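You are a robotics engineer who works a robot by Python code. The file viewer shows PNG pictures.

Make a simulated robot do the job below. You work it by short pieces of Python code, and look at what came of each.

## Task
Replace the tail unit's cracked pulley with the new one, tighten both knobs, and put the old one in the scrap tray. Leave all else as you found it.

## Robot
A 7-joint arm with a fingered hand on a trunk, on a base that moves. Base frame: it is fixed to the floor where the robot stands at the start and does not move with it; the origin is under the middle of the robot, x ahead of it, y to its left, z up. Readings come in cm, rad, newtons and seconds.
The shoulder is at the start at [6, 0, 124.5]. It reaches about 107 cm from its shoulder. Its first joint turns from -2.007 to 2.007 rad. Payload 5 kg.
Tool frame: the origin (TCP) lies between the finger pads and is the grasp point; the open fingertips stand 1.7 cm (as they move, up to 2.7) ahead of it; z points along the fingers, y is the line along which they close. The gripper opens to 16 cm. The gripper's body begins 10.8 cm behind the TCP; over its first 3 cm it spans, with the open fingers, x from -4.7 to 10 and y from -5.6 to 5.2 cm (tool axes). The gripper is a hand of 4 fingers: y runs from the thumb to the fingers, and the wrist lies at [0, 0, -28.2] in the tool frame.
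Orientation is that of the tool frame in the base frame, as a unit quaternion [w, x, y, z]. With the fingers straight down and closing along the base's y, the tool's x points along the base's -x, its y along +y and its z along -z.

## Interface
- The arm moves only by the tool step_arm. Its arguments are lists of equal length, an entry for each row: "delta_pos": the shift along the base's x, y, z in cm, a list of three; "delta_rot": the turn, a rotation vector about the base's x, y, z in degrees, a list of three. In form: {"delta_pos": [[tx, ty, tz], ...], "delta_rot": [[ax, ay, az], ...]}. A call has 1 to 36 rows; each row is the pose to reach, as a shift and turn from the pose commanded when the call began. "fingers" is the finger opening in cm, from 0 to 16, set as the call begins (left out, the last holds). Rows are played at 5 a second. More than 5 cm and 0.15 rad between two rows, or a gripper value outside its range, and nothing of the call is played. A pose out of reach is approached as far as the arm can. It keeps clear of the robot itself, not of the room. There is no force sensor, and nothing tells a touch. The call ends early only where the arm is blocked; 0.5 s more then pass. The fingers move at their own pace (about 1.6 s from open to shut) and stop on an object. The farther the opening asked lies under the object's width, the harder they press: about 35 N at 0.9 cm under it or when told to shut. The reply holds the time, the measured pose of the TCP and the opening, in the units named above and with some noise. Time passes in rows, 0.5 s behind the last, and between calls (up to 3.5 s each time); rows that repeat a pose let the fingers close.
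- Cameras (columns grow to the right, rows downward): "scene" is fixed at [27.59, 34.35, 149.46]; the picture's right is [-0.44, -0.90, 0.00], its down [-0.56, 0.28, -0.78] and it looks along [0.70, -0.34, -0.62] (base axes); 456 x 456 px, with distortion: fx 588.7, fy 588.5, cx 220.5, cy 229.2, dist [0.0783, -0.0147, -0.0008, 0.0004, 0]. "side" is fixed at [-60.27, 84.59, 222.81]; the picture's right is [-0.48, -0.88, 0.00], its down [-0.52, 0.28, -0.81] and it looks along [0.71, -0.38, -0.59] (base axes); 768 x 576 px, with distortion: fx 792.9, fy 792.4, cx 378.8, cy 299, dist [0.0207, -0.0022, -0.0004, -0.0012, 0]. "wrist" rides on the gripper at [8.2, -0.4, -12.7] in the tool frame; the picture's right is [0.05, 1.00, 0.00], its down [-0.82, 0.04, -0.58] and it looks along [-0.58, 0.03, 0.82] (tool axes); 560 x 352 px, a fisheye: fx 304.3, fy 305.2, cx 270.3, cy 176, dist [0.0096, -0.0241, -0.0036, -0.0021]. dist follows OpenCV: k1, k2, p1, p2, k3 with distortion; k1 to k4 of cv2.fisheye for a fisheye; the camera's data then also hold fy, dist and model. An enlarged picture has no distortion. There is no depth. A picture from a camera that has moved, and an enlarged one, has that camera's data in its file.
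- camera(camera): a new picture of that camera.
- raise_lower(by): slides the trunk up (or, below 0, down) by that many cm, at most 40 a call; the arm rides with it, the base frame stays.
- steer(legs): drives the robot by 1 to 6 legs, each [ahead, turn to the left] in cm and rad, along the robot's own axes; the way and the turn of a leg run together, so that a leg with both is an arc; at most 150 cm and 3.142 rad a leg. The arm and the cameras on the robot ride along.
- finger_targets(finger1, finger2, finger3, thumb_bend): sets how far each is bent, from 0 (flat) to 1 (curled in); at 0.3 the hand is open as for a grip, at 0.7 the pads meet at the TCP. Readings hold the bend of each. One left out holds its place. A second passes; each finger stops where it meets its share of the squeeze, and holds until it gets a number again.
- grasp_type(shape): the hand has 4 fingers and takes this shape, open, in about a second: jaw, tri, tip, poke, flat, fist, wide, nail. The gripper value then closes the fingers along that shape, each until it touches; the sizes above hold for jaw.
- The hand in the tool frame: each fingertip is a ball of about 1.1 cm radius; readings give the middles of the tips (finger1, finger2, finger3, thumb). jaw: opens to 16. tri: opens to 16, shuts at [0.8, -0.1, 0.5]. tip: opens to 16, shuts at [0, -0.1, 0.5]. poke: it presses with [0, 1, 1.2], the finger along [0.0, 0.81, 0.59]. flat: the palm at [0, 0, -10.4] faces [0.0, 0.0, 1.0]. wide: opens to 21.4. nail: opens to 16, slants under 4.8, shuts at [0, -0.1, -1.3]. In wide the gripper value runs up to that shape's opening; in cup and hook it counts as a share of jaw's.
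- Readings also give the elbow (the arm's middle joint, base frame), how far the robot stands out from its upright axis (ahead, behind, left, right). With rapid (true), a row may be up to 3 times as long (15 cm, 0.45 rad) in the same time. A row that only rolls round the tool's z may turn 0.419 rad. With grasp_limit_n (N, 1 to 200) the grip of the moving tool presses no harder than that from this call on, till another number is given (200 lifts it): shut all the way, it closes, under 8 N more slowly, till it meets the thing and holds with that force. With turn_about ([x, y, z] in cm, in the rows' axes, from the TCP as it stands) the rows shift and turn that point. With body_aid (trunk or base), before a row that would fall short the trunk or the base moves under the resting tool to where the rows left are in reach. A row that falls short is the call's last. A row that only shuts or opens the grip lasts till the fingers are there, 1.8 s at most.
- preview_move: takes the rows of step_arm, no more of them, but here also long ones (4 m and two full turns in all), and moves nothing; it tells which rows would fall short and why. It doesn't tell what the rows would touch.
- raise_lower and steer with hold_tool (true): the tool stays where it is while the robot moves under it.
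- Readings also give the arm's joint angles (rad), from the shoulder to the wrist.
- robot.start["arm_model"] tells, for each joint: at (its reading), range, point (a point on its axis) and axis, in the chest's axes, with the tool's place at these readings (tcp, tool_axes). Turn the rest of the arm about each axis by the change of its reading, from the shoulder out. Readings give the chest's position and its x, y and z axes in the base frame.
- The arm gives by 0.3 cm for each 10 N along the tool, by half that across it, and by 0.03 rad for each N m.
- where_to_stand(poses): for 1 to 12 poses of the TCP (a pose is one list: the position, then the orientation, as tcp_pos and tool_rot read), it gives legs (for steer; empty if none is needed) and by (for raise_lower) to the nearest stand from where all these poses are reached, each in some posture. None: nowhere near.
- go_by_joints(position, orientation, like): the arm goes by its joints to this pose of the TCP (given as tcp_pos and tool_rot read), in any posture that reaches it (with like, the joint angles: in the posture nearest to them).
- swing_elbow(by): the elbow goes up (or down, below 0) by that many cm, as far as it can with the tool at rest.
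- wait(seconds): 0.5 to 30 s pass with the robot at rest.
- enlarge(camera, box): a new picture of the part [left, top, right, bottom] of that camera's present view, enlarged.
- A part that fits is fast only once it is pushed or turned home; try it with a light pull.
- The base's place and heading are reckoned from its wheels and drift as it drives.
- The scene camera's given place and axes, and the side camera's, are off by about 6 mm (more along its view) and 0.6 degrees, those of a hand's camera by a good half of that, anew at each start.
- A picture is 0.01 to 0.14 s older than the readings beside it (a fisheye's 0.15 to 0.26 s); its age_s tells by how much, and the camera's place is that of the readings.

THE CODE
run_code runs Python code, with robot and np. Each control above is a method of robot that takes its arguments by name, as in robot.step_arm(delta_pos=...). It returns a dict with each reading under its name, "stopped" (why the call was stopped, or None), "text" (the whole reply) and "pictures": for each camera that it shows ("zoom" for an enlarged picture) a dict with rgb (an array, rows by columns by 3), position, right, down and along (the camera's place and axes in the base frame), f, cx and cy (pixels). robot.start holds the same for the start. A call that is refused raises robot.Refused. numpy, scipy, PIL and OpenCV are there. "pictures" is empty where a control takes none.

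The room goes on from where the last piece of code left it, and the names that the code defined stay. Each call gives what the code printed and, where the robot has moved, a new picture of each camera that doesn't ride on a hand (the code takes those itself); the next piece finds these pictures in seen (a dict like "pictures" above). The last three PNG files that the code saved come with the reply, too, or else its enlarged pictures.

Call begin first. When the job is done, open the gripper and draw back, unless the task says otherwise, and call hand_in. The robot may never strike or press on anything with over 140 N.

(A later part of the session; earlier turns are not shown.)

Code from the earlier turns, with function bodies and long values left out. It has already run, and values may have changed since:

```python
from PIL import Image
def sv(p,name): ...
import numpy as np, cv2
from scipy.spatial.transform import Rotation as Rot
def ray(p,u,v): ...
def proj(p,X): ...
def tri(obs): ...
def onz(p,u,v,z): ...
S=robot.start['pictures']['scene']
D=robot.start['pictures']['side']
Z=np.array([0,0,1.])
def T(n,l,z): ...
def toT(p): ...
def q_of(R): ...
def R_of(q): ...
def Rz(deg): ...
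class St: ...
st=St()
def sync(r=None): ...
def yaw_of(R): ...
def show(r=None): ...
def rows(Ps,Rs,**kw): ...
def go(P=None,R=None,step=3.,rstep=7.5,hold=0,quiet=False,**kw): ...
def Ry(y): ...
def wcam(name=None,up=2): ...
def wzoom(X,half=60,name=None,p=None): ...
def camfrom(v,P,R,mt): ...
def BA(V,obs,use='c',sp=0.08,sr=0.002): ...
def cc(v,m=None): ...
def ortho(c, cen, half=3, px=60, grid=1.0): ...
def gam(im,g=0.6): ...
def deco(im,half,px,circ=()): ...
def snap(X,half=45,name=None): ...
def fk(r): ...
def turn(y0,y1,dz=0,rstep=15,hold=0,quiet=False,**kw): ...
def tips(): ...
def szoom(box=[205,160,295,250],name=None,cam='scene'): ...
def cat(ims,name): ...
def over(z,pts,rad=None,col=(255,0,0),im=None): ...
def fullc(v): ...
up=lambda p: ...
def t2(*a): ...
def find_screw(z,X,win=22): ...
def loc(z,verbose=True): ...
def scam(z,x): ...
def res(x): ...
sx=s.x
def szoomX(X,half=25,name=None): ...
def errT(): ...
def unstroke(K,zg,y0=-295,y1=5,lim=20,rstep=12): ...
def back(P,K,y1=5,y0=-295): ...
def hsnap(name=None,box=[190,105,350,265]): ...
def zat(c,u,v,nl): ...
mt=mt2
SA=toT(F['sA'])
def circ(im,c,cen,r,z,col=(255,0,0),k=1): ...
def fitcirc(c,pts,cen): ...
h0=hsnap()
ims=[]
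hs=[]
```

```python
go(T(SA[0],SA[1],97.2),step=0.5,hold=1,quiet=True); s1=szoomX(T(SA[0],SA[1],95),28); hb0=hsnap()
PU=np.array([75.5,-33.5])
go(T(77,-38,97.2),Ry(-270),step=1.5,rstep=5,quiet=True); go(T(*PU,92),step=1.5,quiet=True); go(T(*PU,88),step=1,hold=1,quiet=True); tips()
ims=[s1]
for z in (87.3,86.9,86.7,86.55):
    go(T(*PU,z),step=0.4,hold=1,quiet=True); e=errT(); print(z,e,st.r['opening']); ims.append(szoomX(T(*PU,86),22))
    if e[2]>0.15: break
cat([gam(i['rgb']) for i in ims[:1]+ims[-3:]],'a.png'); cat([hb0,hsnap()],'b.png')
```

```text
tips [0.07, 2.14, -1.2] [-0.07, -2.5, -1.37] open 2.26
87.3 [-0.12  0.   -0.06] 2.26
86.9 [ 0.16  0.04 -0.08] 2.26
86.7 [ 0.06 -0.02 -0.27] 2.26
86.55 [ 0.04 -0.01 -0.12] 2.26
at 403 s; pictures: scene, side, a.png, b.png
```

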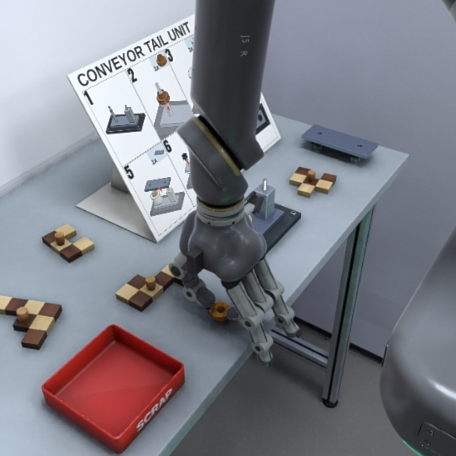

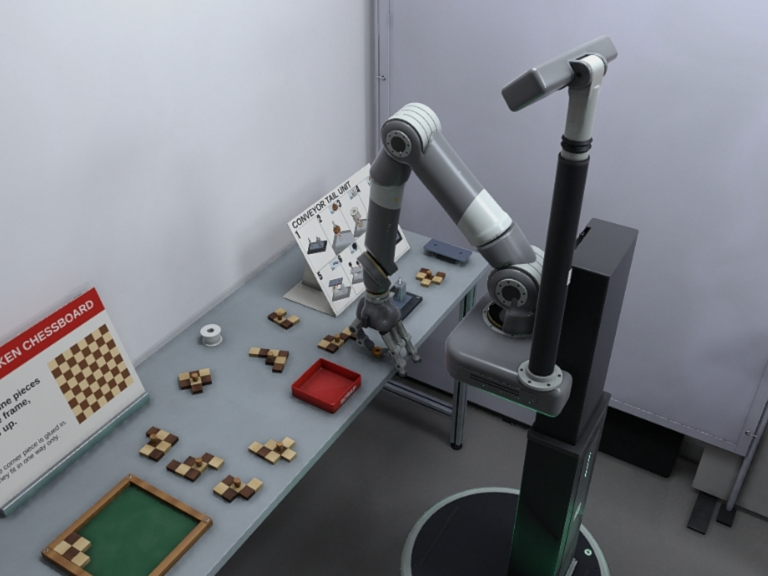

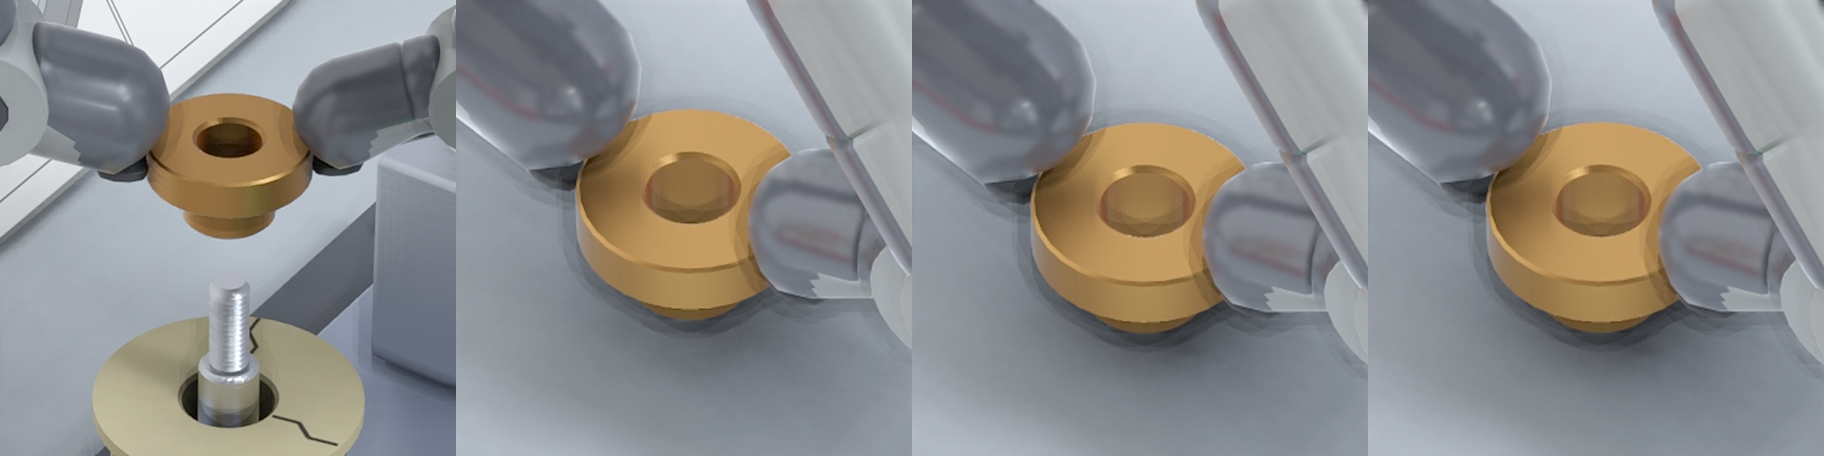

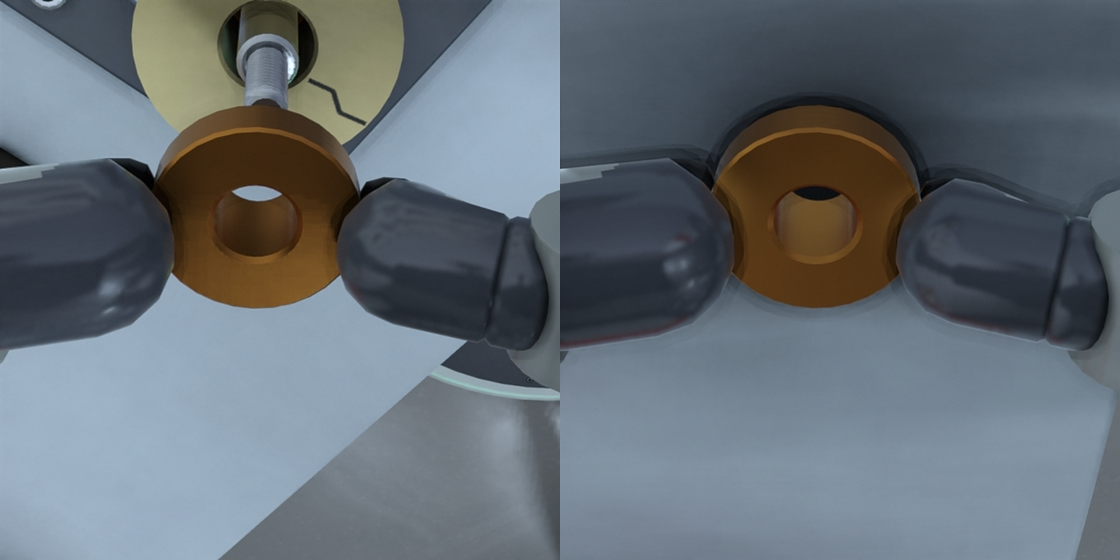

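```python
go(T(*PU,86.4),hold=1,quiet=True); print(errT()); s1=szoomX(T(*PU,86),22)
go(T(*PU,86.52),hold=1,quiet=True)
go(fingers=3.9,hold=6,quiet=True); s2=szoomX(T(*PU,86),22); hb1=hsnap(); print(st.r['fingertips'])
go(T(*PU,92),step=0.8,quiet=True); go(T(*PU,99),hold=1); s3=szoomX(T(*PU,86),22)
cat([gam(i['rgb']) for i in (s1,s2,s3)],'a.png'); sv(hb1,'b.png')
```

```text
[ 0.05 -0.13 -0.01]
[[2.93, 12.53, -1.51], [-0.03, 2.98, -1.15], [-2.97, 12.53, -1.57], [0.04, -3.3, -1.37]]
t 410.0 T [ 75.15 -33.39  98.71] yaw 89.8 err [-0.35  0.11 -0.29] rerr [ 0.16 -0.04 -0.16] open 3.88 q [-0.35  0.33 -0.42  2.36  0.15  0.57  2.71] stop None
at 410 s; pictures: scene, side, a.png, b.png
```

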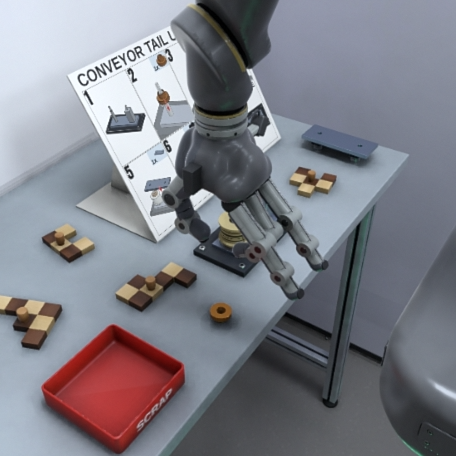

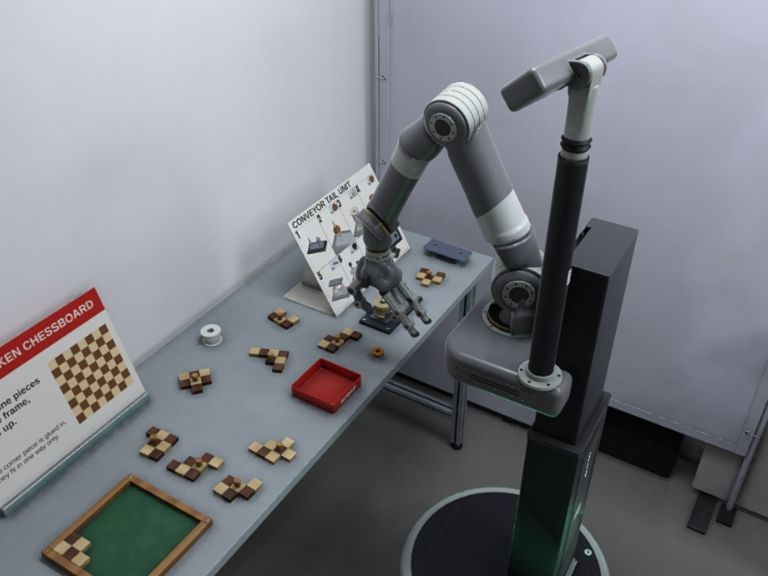

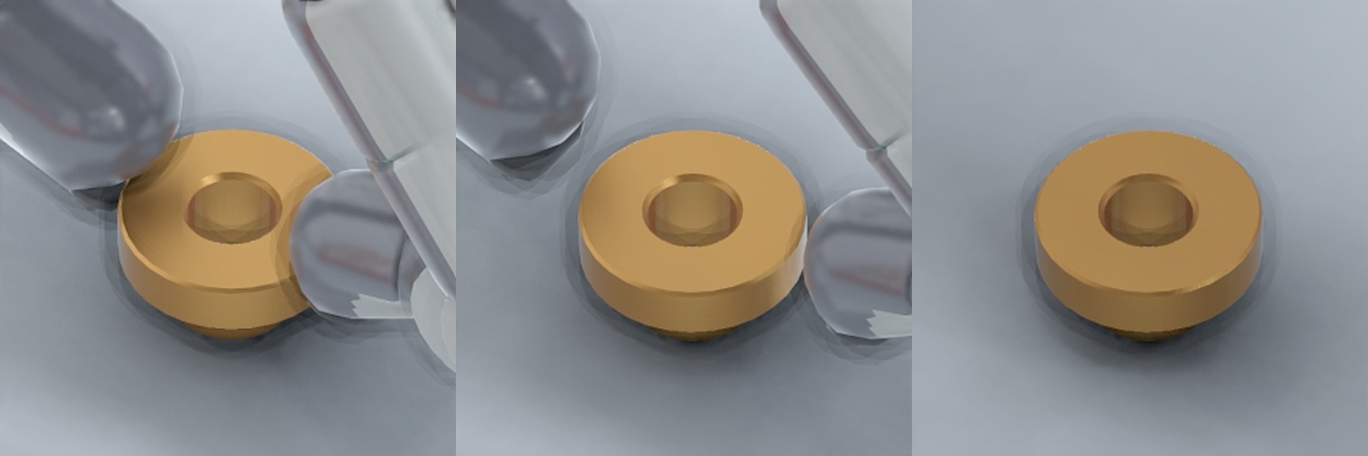

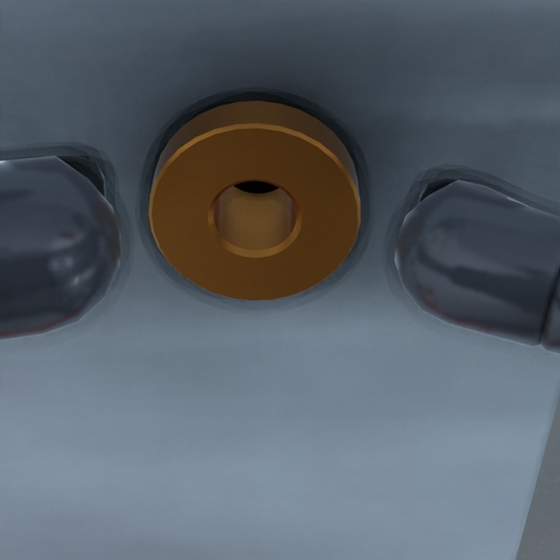

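```python
go(T(79,-28,102),hold=2,quiet=True); t1=snap(T(79,-17,86),120)
go(T(82,-18,102),quiet=True); turn(-270,-180,quiet=True,hold=3); t2_=snap(T(79,-17,86),120)
cat([t1,t2_],'a.png')
r=robot.grasp_type(shape='tip'); st.r=r
go(T(SA[0],SA[1],102),fingers=7.0,quiet=True); turn(-180,-235,quiet=True,hold=3)
go(T(SA[0],SA[1],90.65),step=1.2,hold=2)
cat([cv2.resize(gam(szoomX(T(SA[0],SA[1],90),35)['rgb']),(560,560)),gam(hsnap(box=[160,70,380,290])['rgb'])],'b.png')
```

```text
t 421.7 T [ 82.29 -47.61  90.52] yaw 124.9 err [-0.25  0.06 -0.13] rerr [-0.08 -0.08 -0.07] open 6.96 q [-0.06  0.72 -0.47  2.06  0.5   0.59  1.51] stop None
at 422 s; pictures: scene, side, a.png, b.png
```

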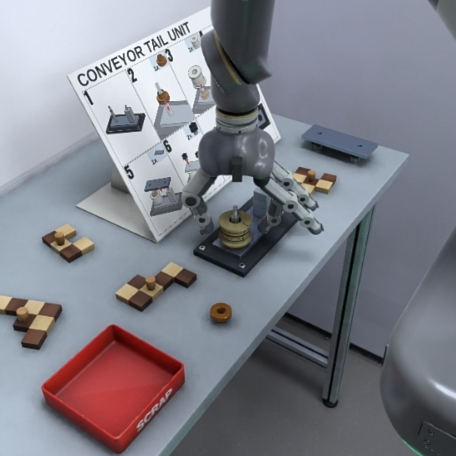

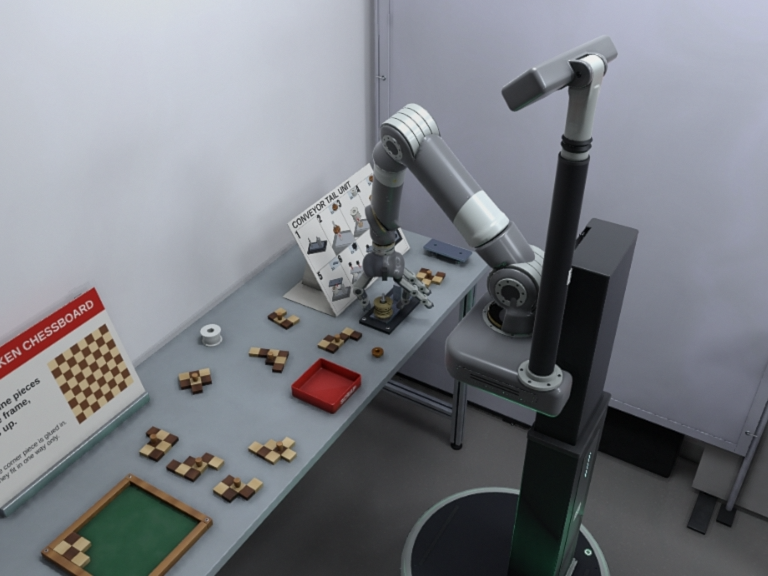

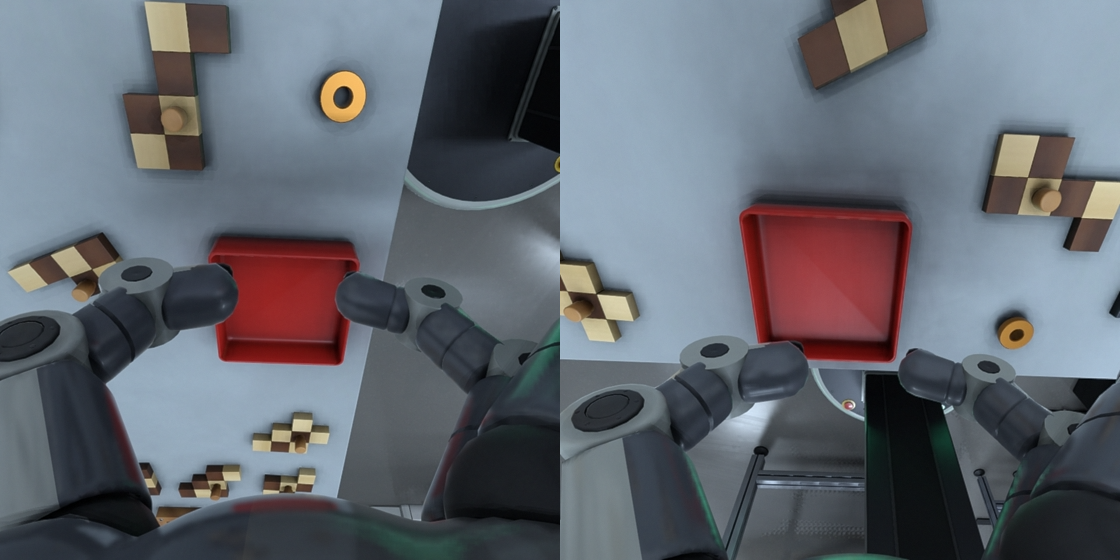

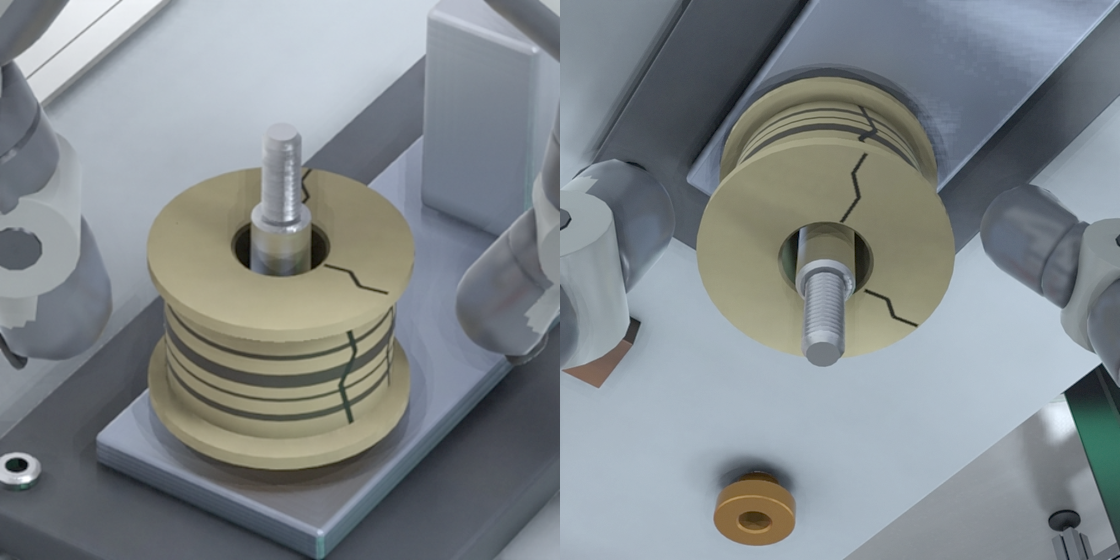

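```python
QBOX=[160,70,380,290]
for nm,a,b in [('FR',(208,253),(351,216)),('NR',(360,258),(336,361)),('FL',(217,362),(179,211))]:
    X,e=tri([(cc(t1),*a),(cc(t2_),*b)]); print(nm,toT(X),e)
go(fingers=0,hold=8,grasp_limit_n=18,quiet=True); print(st.r['fingertips'],st.r['opening'])
ims=[gam(szoomX(T(SA[0],SA[1],90),35)['rgb'])]; hs=[hsnap(box=QBOX)]
for dz in (0.8,1.7):
    go(st.P+Z*dz,step=0.25,hold=1,quiet=True); tips(); print(errT()); ims.append(gam(szoomX(T(SA[0],SA[1],90),35)['rgb'])); hs.append(hsnap(box=QBOX))
cat(ims,'a.png'); cat(hs,'b.png')
```

```text
FR [ 85.87 -21.75  88.19] [0.08, 0.08]
NR [ 73.02 -22.03  88.37] [0.1, 0.1]
FL [85.83 -9.29 88.82] [0.07, 0.07]
[[3.02, 9.56, 0.41], [0.0, 3.09, 0.63], [-2.95, 9.43, 0.46], [0.03, -3.2, 0.29]] 4.2
   tips [0.0, 3.09, 0.63] [0.03, -3.2, 0.29] open 4.18
[-0.1   0.05 -0.1 ]
   tips [0.0, 3.09, 0.63] [0.03, -3.2, 0.29] open 4.18
[ 0.12  0.14 -0.05]
at 428 s; pictures: scene, side, a.png, b.png
```

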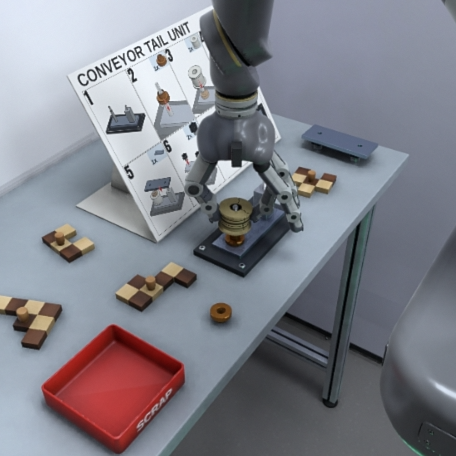

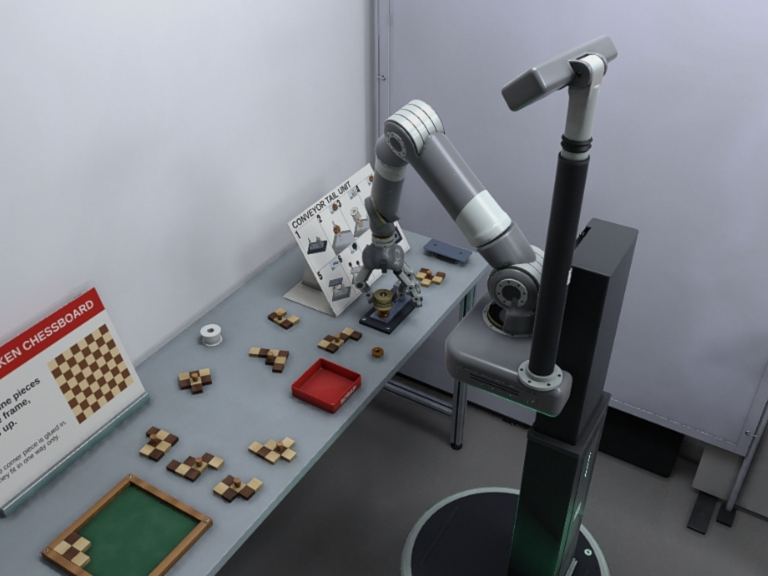

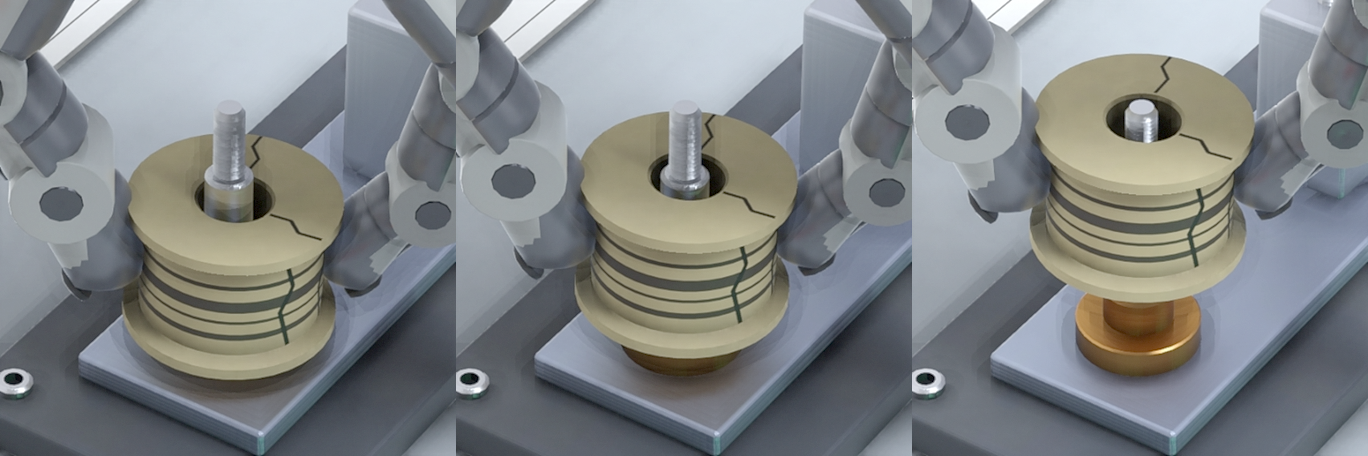

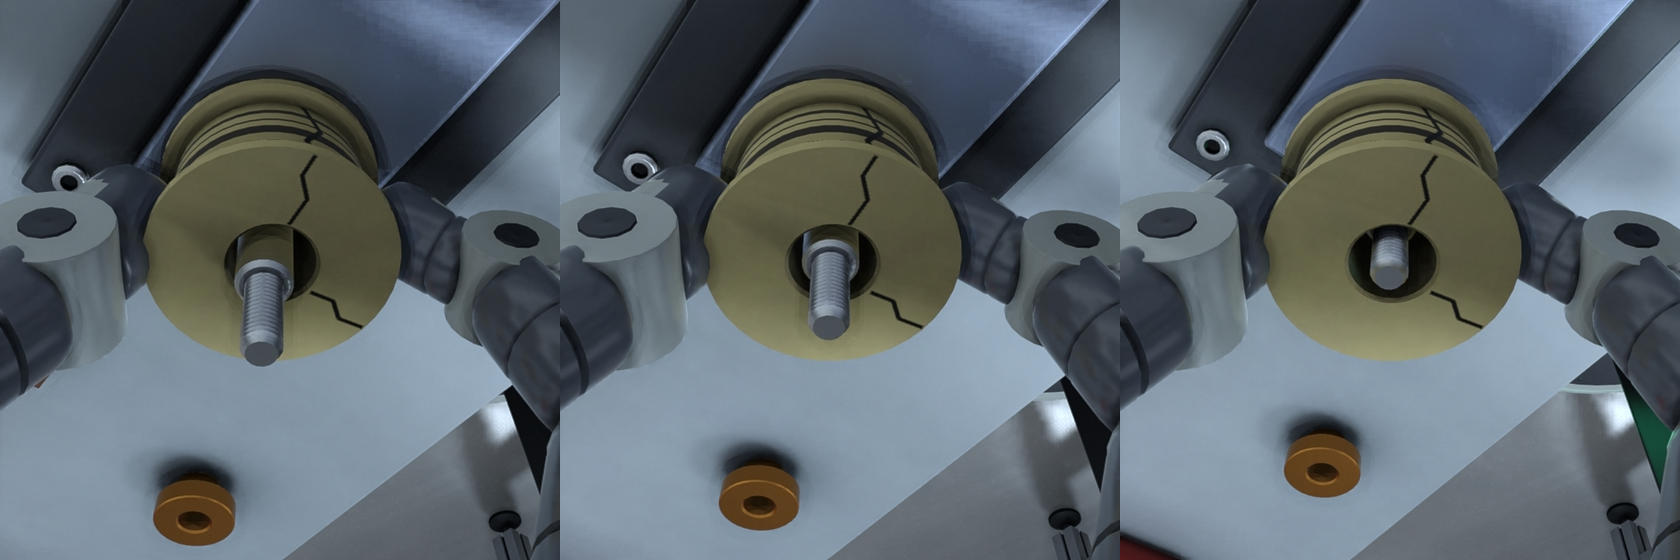

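```python
go(T(SA[0],SA[1],99.5),step=0.6,hold=1,quiet=True); tips()
TR=np.array([79.5,-15.6])
go(T(*TR,99.5),Ry(-225),step=2,hold=1,quiet=True)
go(T(*TR,91.5),step=1.2,hold=1); s1=szoomX(T(*TR,88),85)
for z in (89.5,88.7,88.4,88.2,88.0,87.85,87.7):
    go(T(*TR,z),step=0.5,hold=1,quiet=True); e=errT(); print(z,e,st.r['opening'])
    if e[2]>0.13: break
cat([s1,szoomX(T(*TR,88),85)],'a.png'); wcam('b.png')
```

```text
tips [0.0, 3.09, 0.63] [0.03, -3.2, 0.29] open 4.18
t 436.3 T [ 79.25 -15.52  91.21] yaw 134.8 err [-0.25  0.08 -0.29] rerr [ 0.09 -0.07 -0.17] open 4.11 q [-0.74  0.65 -0.42  2.13  0.45  0.54  2.1 ] stop None
Traceback (most recent call last):
  File "code52", line 5, in <module>
    go(T(*TR,91.5),step=1.2,hold=1); s1=szoomX(T(*TR,88),85)
                                        ~~~~~~^^^^^^^^^^^^^^
  File "code23", line 14, in szoomX
    z=robot.enlarge(camera='scene',box=[int(u-half),int(v-half),int(u+half),int(v+half)])['pictures']['zoom']
      ~~~~~~~~~~~~~^^^^^^^^^^^^^^^^^^^^^^^^^^^^^^^^^^^^^^^^^^^^^^^^^^^^^^^^^^^^^^^^^^^^^^
Refused: 457 is not a number from 0 to 456
at 436 s; pictures: scene, side
```

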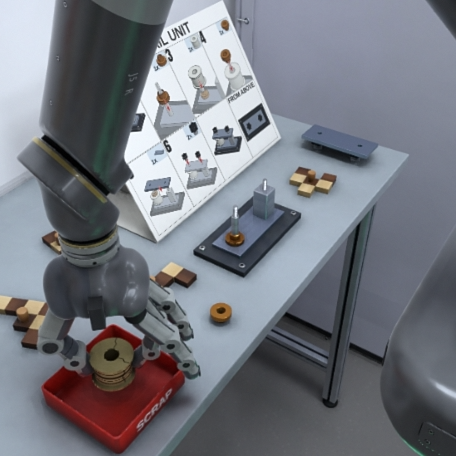

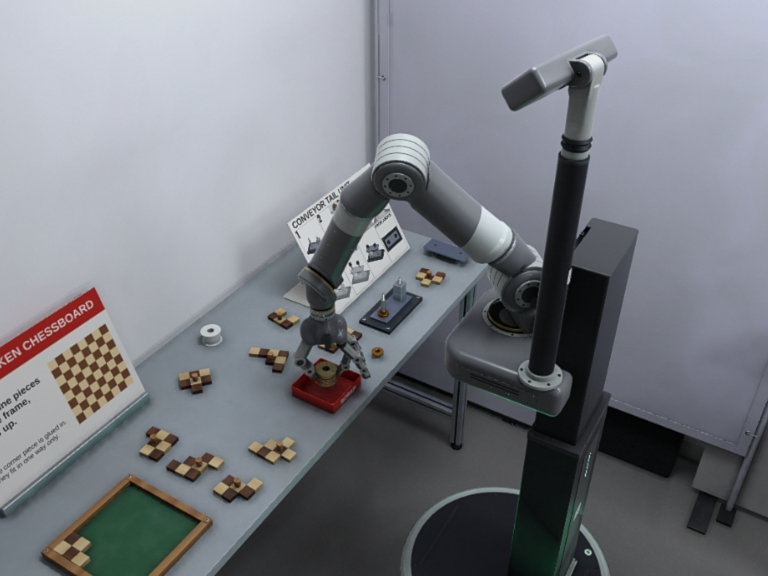

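```python
def szoomX(X,half=25,name=None):
    u,v=proj(scam(S,sx),X)[0]; u=np.clip(u,half,456-half); v=np.clip(v,half,456-half)
    z=robot.enlarge(camera='scene',box=[int(u-half),int(v-half),int(u+half),int(v+half)])['pictures']['zoom']
    z=scam(z,sx)
    if name: sv(z,name)
    return z
s1=szoomX(T(*TR,88),90)
for z in (89.5,88.7,88.4,88.2,88.0,87.85,87.7):
    go(T(*TR,z),step=0.5,hold=1,quiet=True); e=errT(); print(z,e,st.r['opening'])
    if e[2]>0.1: break
cat([s1,szoomX(T(*TR,88),90)],'a.png'); wcam('b.png')
```

```text
89.5 [ 0.07  0.07 -0.09] 4.11
88.7 [-0.02  0.06 -0.2 ] 4.11
88.4 [-0.01  0.03  0.11] 4.11
at 439 s; pictures: scene, side, a.png, b.png
```

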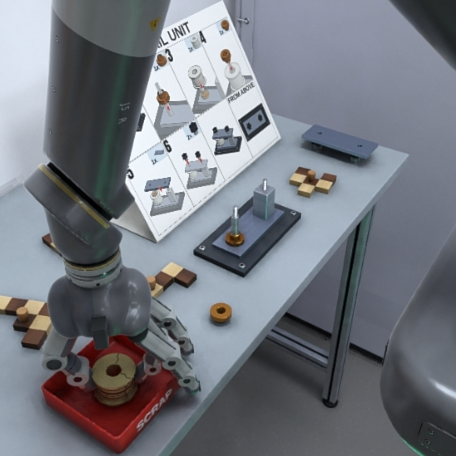

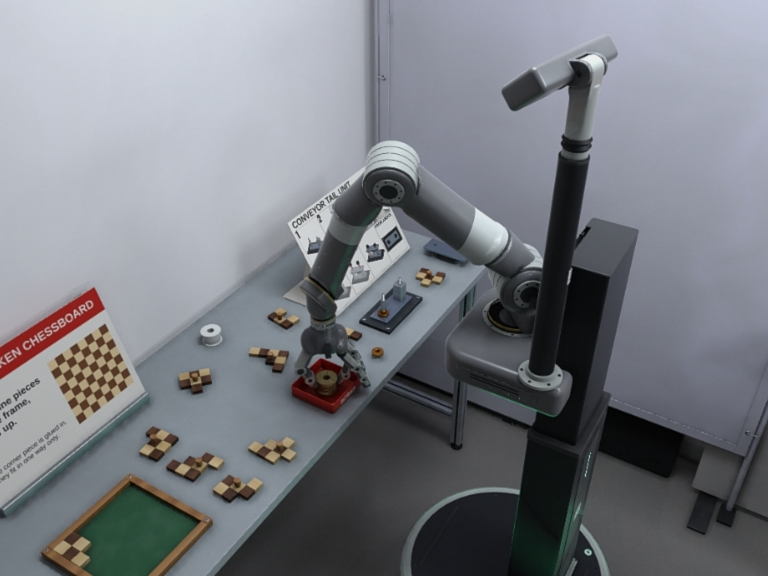

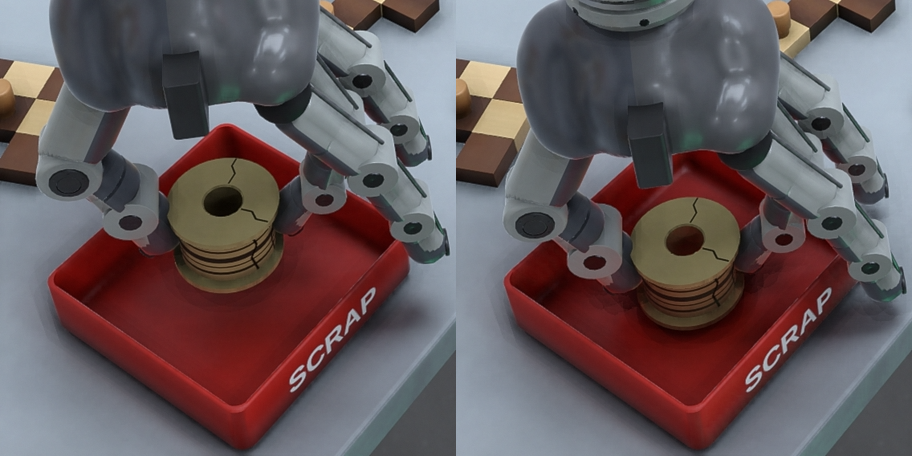

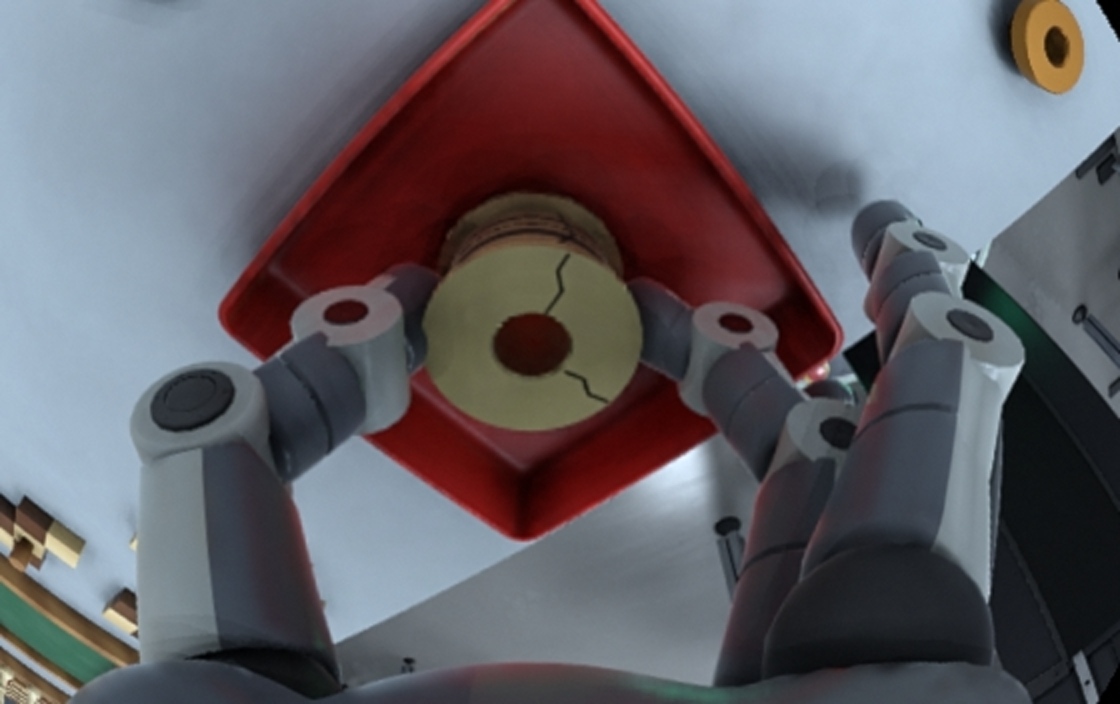

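```python
for z in (88.25,88.1,87.95,87.8):
    go(T(*TR,z),step=0.5,hold=1,quiet=True); e=errT(); print(z,e,st.r['opening'])
    if e[2]>0.15: break
go(st.P+Z*0.12,quiet=True)
go(fingers=6.0,hold=5,quiet=True); s1=szoomX(T(*TR,88),90)
go(T(*TR,94),step=0.8,quiet=True); go(T(*TR,102),hold=1)
cat([s1,szoomX(T(*TR,88),90)],'a.png')
NP=toT(onz(D,211,338,84.7)); print(NP)
for yaw in (0,-90,-180,-225,-270):
    P=T(119,-16,88.3); dr=Rot.from_matrix(Ry(yaw)@st.R.T).as_rotvec(degrees=True)
    print(yaw,robot.preview_move(delta_pos=[list(map(float,P-st.P))],delta_rot=[list(map(float,dr))])['text'][:400])
```

```text
88.25 [0.03 0.09 0.1 ] 4.11
88.1 [0.12 0.25 0.13] 4.11
87.95 [0.12 0.01 0.15] 4.09
87.8 [0.06 0.09 0.22] 4.12
t 446.5 T [ 79.13 -15.65 101.77] yaw 134.7 err [-0.37 -0.05 -0.23] rerr [ 0.18 -0.14 -0.29] open 5.99 q [-0.9   0.43 -0.6   2.14  0.18  0.78  2.21] stop None
[118.46 -16.99  84.7 ]
0 would fall short: row 1 (row 1: joint 7 at its end (1 is at the shoulder); short by 12.0 cm and 0.681 rad; no clear posture reaches the last pose from here; it does with the base 10.0 cm ahead and 0.0 to the left and the trunk moved by -15.0; it does with the tool turned by [0.506, -0.14, 0.0] rad about the base axes; with body_aid the robot looks for a place from which the rows are in reach)
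fing
-90 would fall short: row 1 (row 1: the arm is stretched; short by 4.4 cm and 0.244 rad; no clear posture reaches the last pose from here; it does with the base 10.0 cm ahead and 0.0 to the left and the trunk moved by -15.0; it does with the tool turned by [0.506, -0.14, 0.0] rad about the base axes; with body_aid the robot looks for a place from which the rows are in reach)
fingertips at the last pos
-180 would fall short: row 1 (row 1: the arm is stretched; short by 4.4 cm and 0.087 rad; no clear posture reaches the last pose from here; it does with the base 10.0 cm ahead and 0.0 to the left and the trunk moved by -15.0; it does with the tool turned by [0.506, -0.14, 0.0] rad about the base axes; with body_aid the robot looks for a place from which the rows are in reach)
fingertips at the last pos
-225 would fall short: row 1 (row 1: the arm is stretched; short by 4.5 cm and 0.0 rad; no clear posture reaches the last pose from here; it does with the base 10.0 cm ahead and 0.0 to the left and the trunk moved by -15.0; it does with the tool turned by [0.506, -0.14, 0.0] rad about the base axes; with body_aid the robot looks for a place from which the rows are in reach)
fingertips at the last pose,
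-270 would fall short: row 1 (row 1: the arm is stretched; short by 4.4 cm and 0.087 rad; no clear posture reaches the last pose from here; it does with the base 10.0 cm ahead and 0.0 to the left and the trunk moved by -15.0; it does with the tool turned by [0.262, -0.454, 0.0] rad about the base axes; with body_aid the robot looks for a place from which the rows are in reach)
fingertips at the last po
at 446 s; pictures: scene, side, a.png
```

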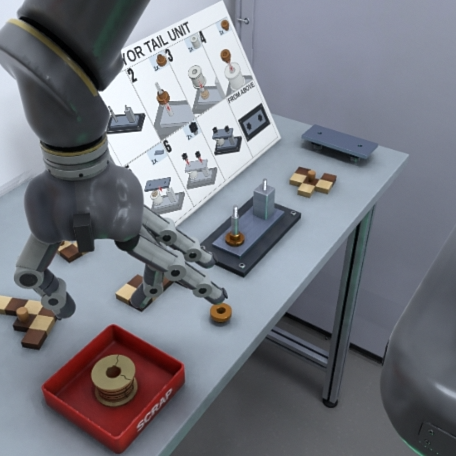

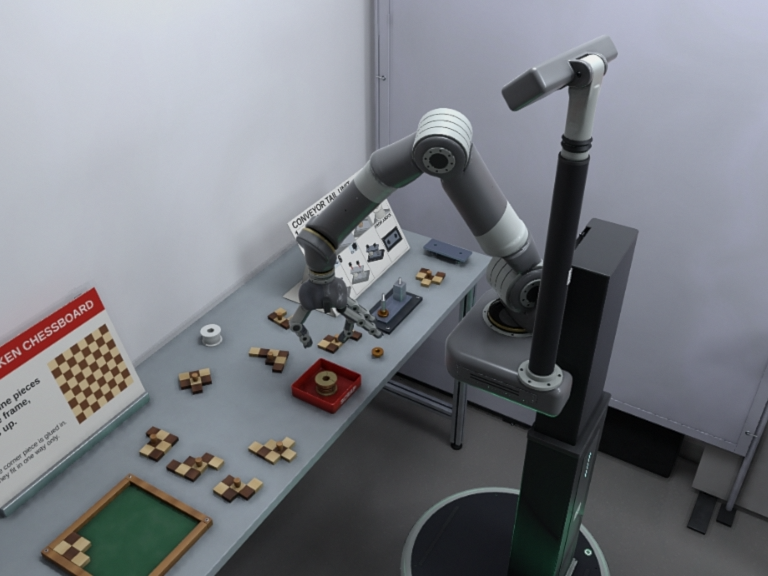

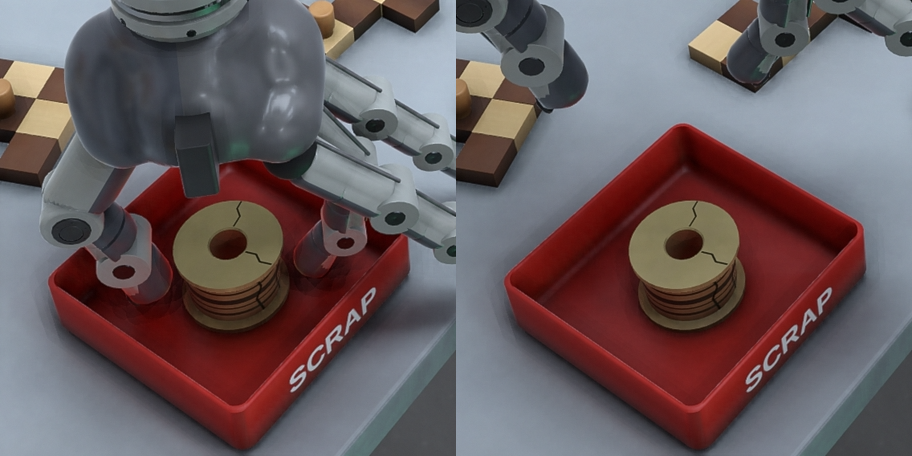

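```python
go(T(90,-17,106),quiet=True); turn(-225,-90,quiet=True)
go(T(108,-12,103),hold=3); n1=snap(T(118.5,-17,87),90)
go(T(100,-17,106),quiet=True); turn(-90,0,quiet=True); go(T(110,-17,99),hold=3); n2=snap(T(118.5,-17,87),90)
cat([n1,n2],'a.png'); Image.fromarray(up(n1['full'])).save('b.png'); Image.fromarray(up(n2['full'])).save('c.png')
```

```text
t 452.1 T [107.97 -12.07 102.43] yaw -90.1 err [-0.03 -0.07 -0.57] rerr [-0.1  -0.06 -0.1 ] open 5.99 q [-0.29  1.   -0.05  0.95 -0.35  1.4  -0.13] stop None
t 456.9 T [109.83 -17.11  98.88] yaw -0.3 err [-0.17 -0.11 -0.12] rerr [-0.25 -0.05 -0.34] open 5.99 q [-0.09  1.08  0.24  0.93 -0.62  1.37 -1.64] stop None
at 457 s; pictures: scene, side, a.png, b.png, c.png
```

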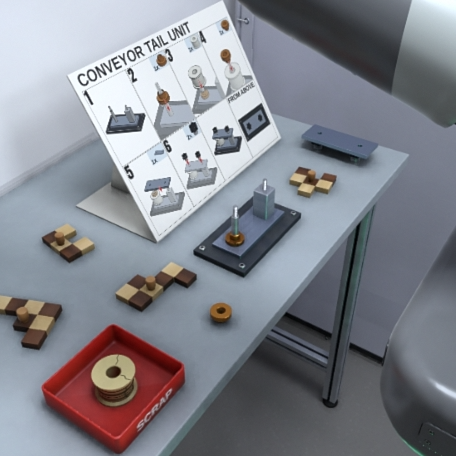

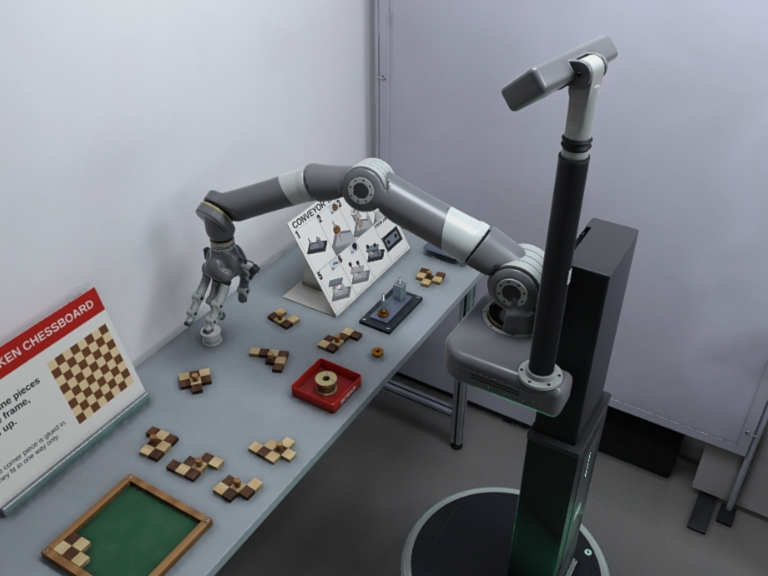

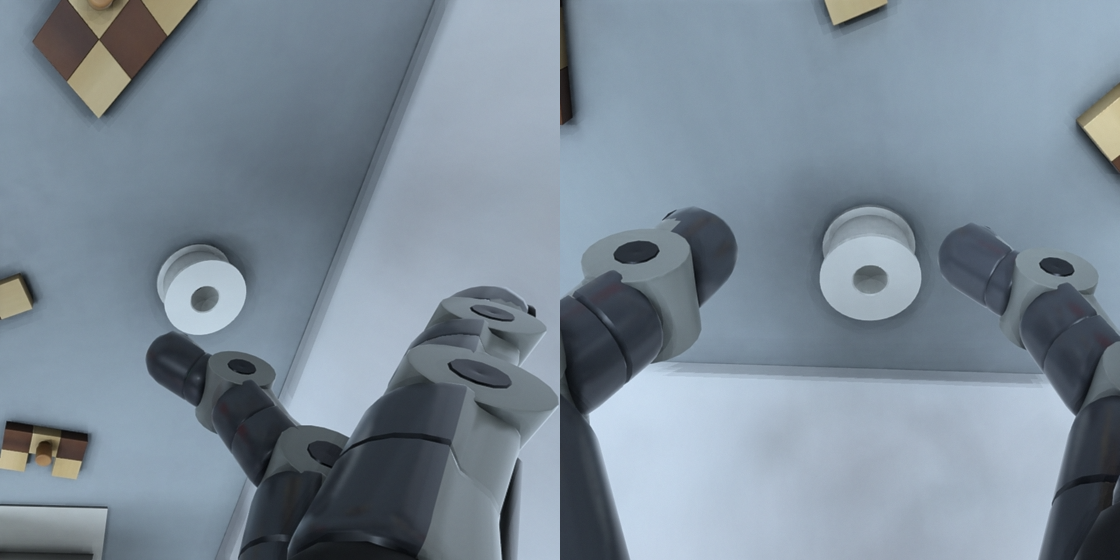

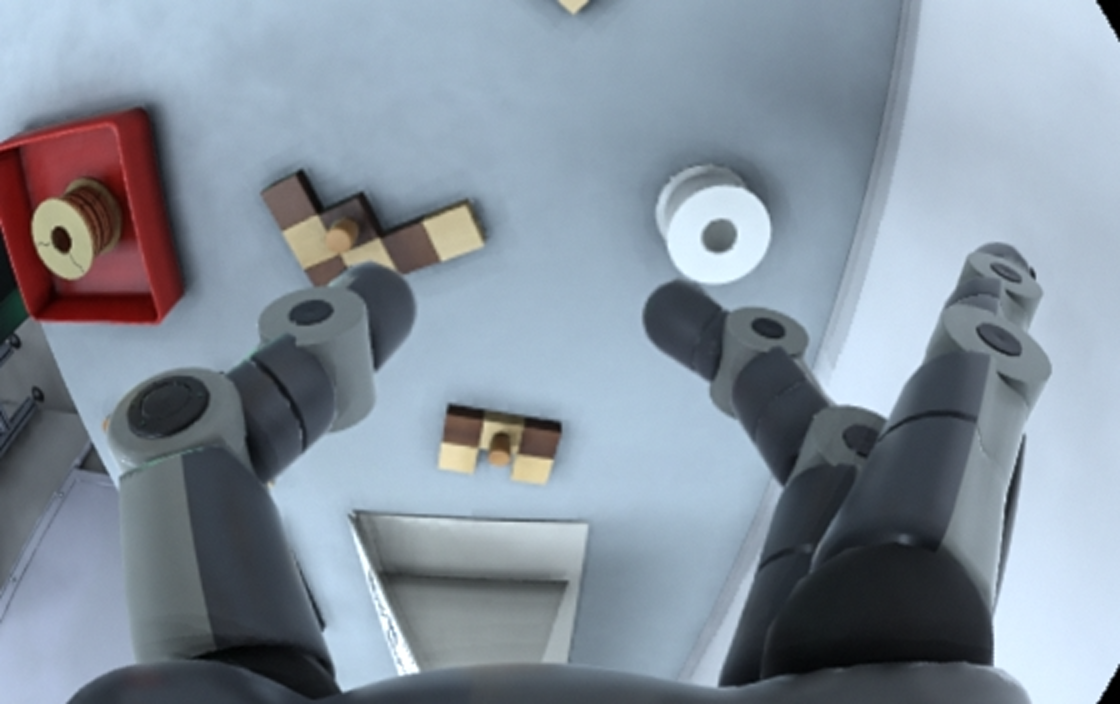

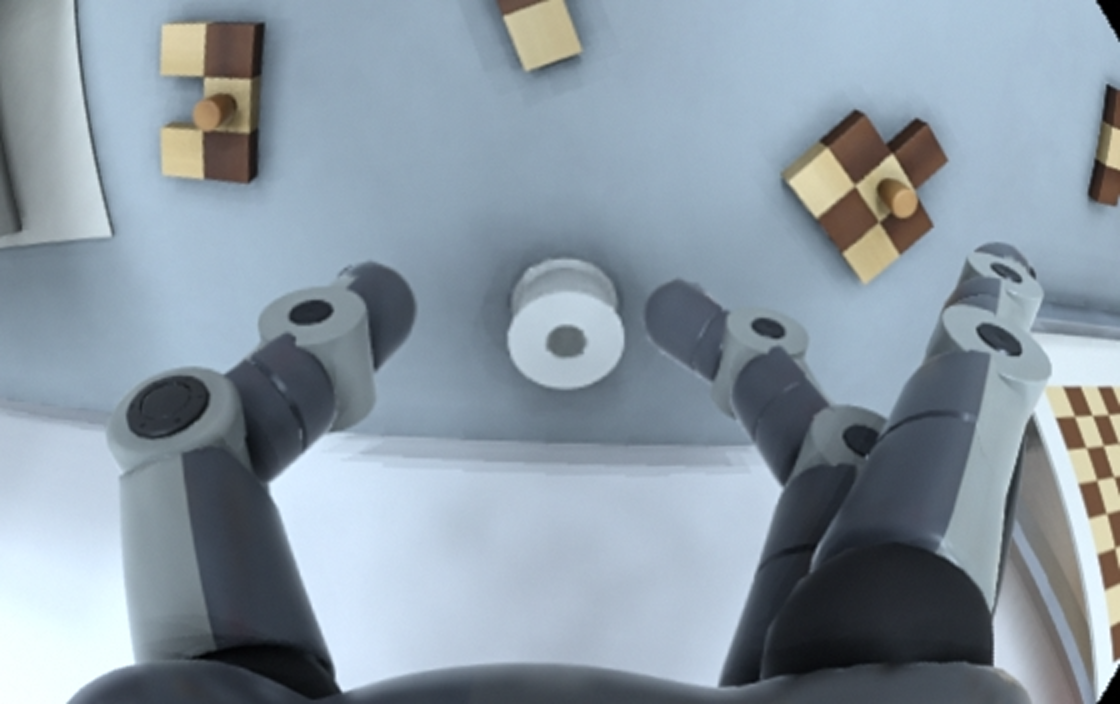

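```python
def mc(v): return camfrom(v,v['tcp']-T(-0.17,0.03,-0.08),v['R'],mt)
for f_ in (cc,mc):
    X,e=tri([(f_(n1),205,298),(f_(n2),310,279)]); print(toT(X),e)
print(toT(onz(cc(n2),310,279,88.25)), toT(onz(cc(n2),259,278,88.25)),toT(onz(cc(n2),361,278,88.25)))
print('table back',toT(onz(cc(n1),430,10,84.7)),toT(onz(cc(n1),290,380,84.7)),toT(onz(cc(n2),300,366,84.7)))
print(st.r['elbow'],toT(st.r['elbow']),st.r['trunk travel left (down, up)'])
NPc=toT(onz(cc(n2),310,279,88.25))
def Rt(yaw,tilt): return Ry(yaw)@Rot.from_euler('y',tilt,degrees=True).as_matrix()
for yaw,tl in [(11,-12),(11,-16),(11,-20),(-169,12),(-169,16),(-169,20)]:
    R=Rt(yaw,tl); P=T(NPc[0],NPc[1],88); 
    ps=[P-st.P]; rs=[Rot.from_matrix(R@st.R.T).as_rotvec(degrees=True)]
    if yaw<-100: ps=[np.zeros(3)]+ps; rs=[np.array([0,0,-90.])]+rs
    print(yaw,tl,toT(R[:,2]),robot.preview_move(delta_pos=[list(map(float,p)) for p in ps],delta_rot=[list(map(float,p)) for p in rs])['text'][:130])
```

```text
[117.4  -15.21  88.38] [0.03, 0.03]
[117.6  -15.38  87.97] [0.05, 0.05]
[117.46 -15.19  88.25] [117.54 -17.92  88.25] [117.26 -12.48  88.25]
table back [127.19   0.53  84.7 ] [127.85 -24.04  84.7 ] [127.16 -15.07  84.7 ]
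[77.83, 13.1, 139.51] [ 73.95 -27.57 139.51] [-85.4, 13.6]
11 -12 [ 0.2   0.04 -0.98] every row is in reach
fingertips at the last pose, as now bent (base frame): [[98.6, 52.8, 88.6], [106.6, 48.7, 87.1], [103.0, 56.
11 -16 [ 0.27  0.05 -0.96] every row is in reach
fingertips at the last pose, as now bent (base frame): [[98.5, 52.8, 88.3], [106.6, 48.8, 87.1], [102.9, 56.
11 -20 [ 0.34  0.07 -0.94] every row is in reach
fingertips at the last pose, as now bent (base frame): [[98.5, 52.7, 88.1], [106.6, 48.8, 87.2], [102.8, 56.
-169 12 [ 0.2   0.04 -0.98] every row is in reach
fingertips at the last pose, as now bent (base frame): [[119.3, 37.9, 89.8], [111.9, 42.5, 87.1], [114.8, 34
-169 16 [ 0.27  0.05 -0.96] every row is in reach
fingertips at the last pose, as now bent (base frame): [[119.1, 37.8, 90.0], [112.0, 42.6, 87.1], [114.8, 34
-169 20 [ 0.34  0.07 -0.94] every row is in reach
fingertips at the last pose, as now bent (base frame): [[119.0, 37.7, 90.1], [112.0, 42.6, 87.2], [114.7, 34
at 457 s; pictures: scene, side
```

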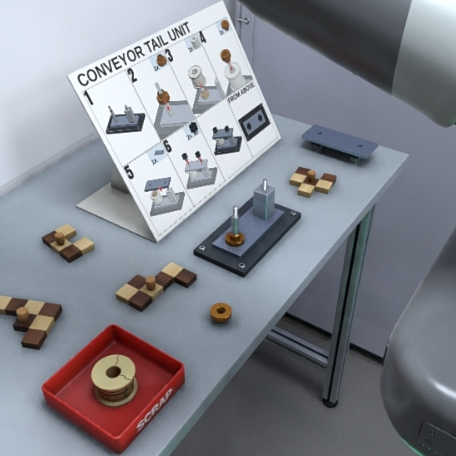

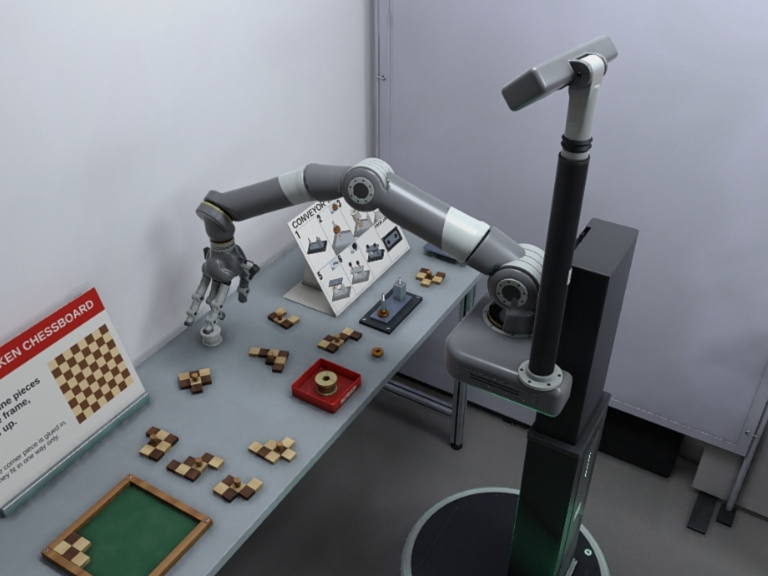

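```python
go(T(100,-17,104),fingers=7.2,quiet=True); turn(0,-168,quiet=True)
RT=Rt(-168,18)
go(T(105,-17,100),RT,quiet=True)
go(T(114,-16,95),step=2,hold=3); n3=snap(T(117.5,-15.25,87),60)
print(toT(onz(cc(n3),280,280,88.25)))
Image.fromarray(np.hstack([gam(n3['rgb']),deco(ortho(cc(n3),[117.5,-15.25,88.25],4,70),4,70,[2.7,1.0])])).save('a.png')
szoom([150,230,300,380],'b.png','side')
```

```text
t 463.6 T [113.59 -15.92  94.8 ] yaw -168.1 err [-0.41  0.08 -0.2 ] rerr [ 0.14  0.23 -0.  ] open 7.1 q [-0.37  1.02 -0.3   1.21  0.21  0.75  1.15] stop None
[118.63 -15.34  88.25]
at 464 s; pictures: scene, side, a.png, b.png
```

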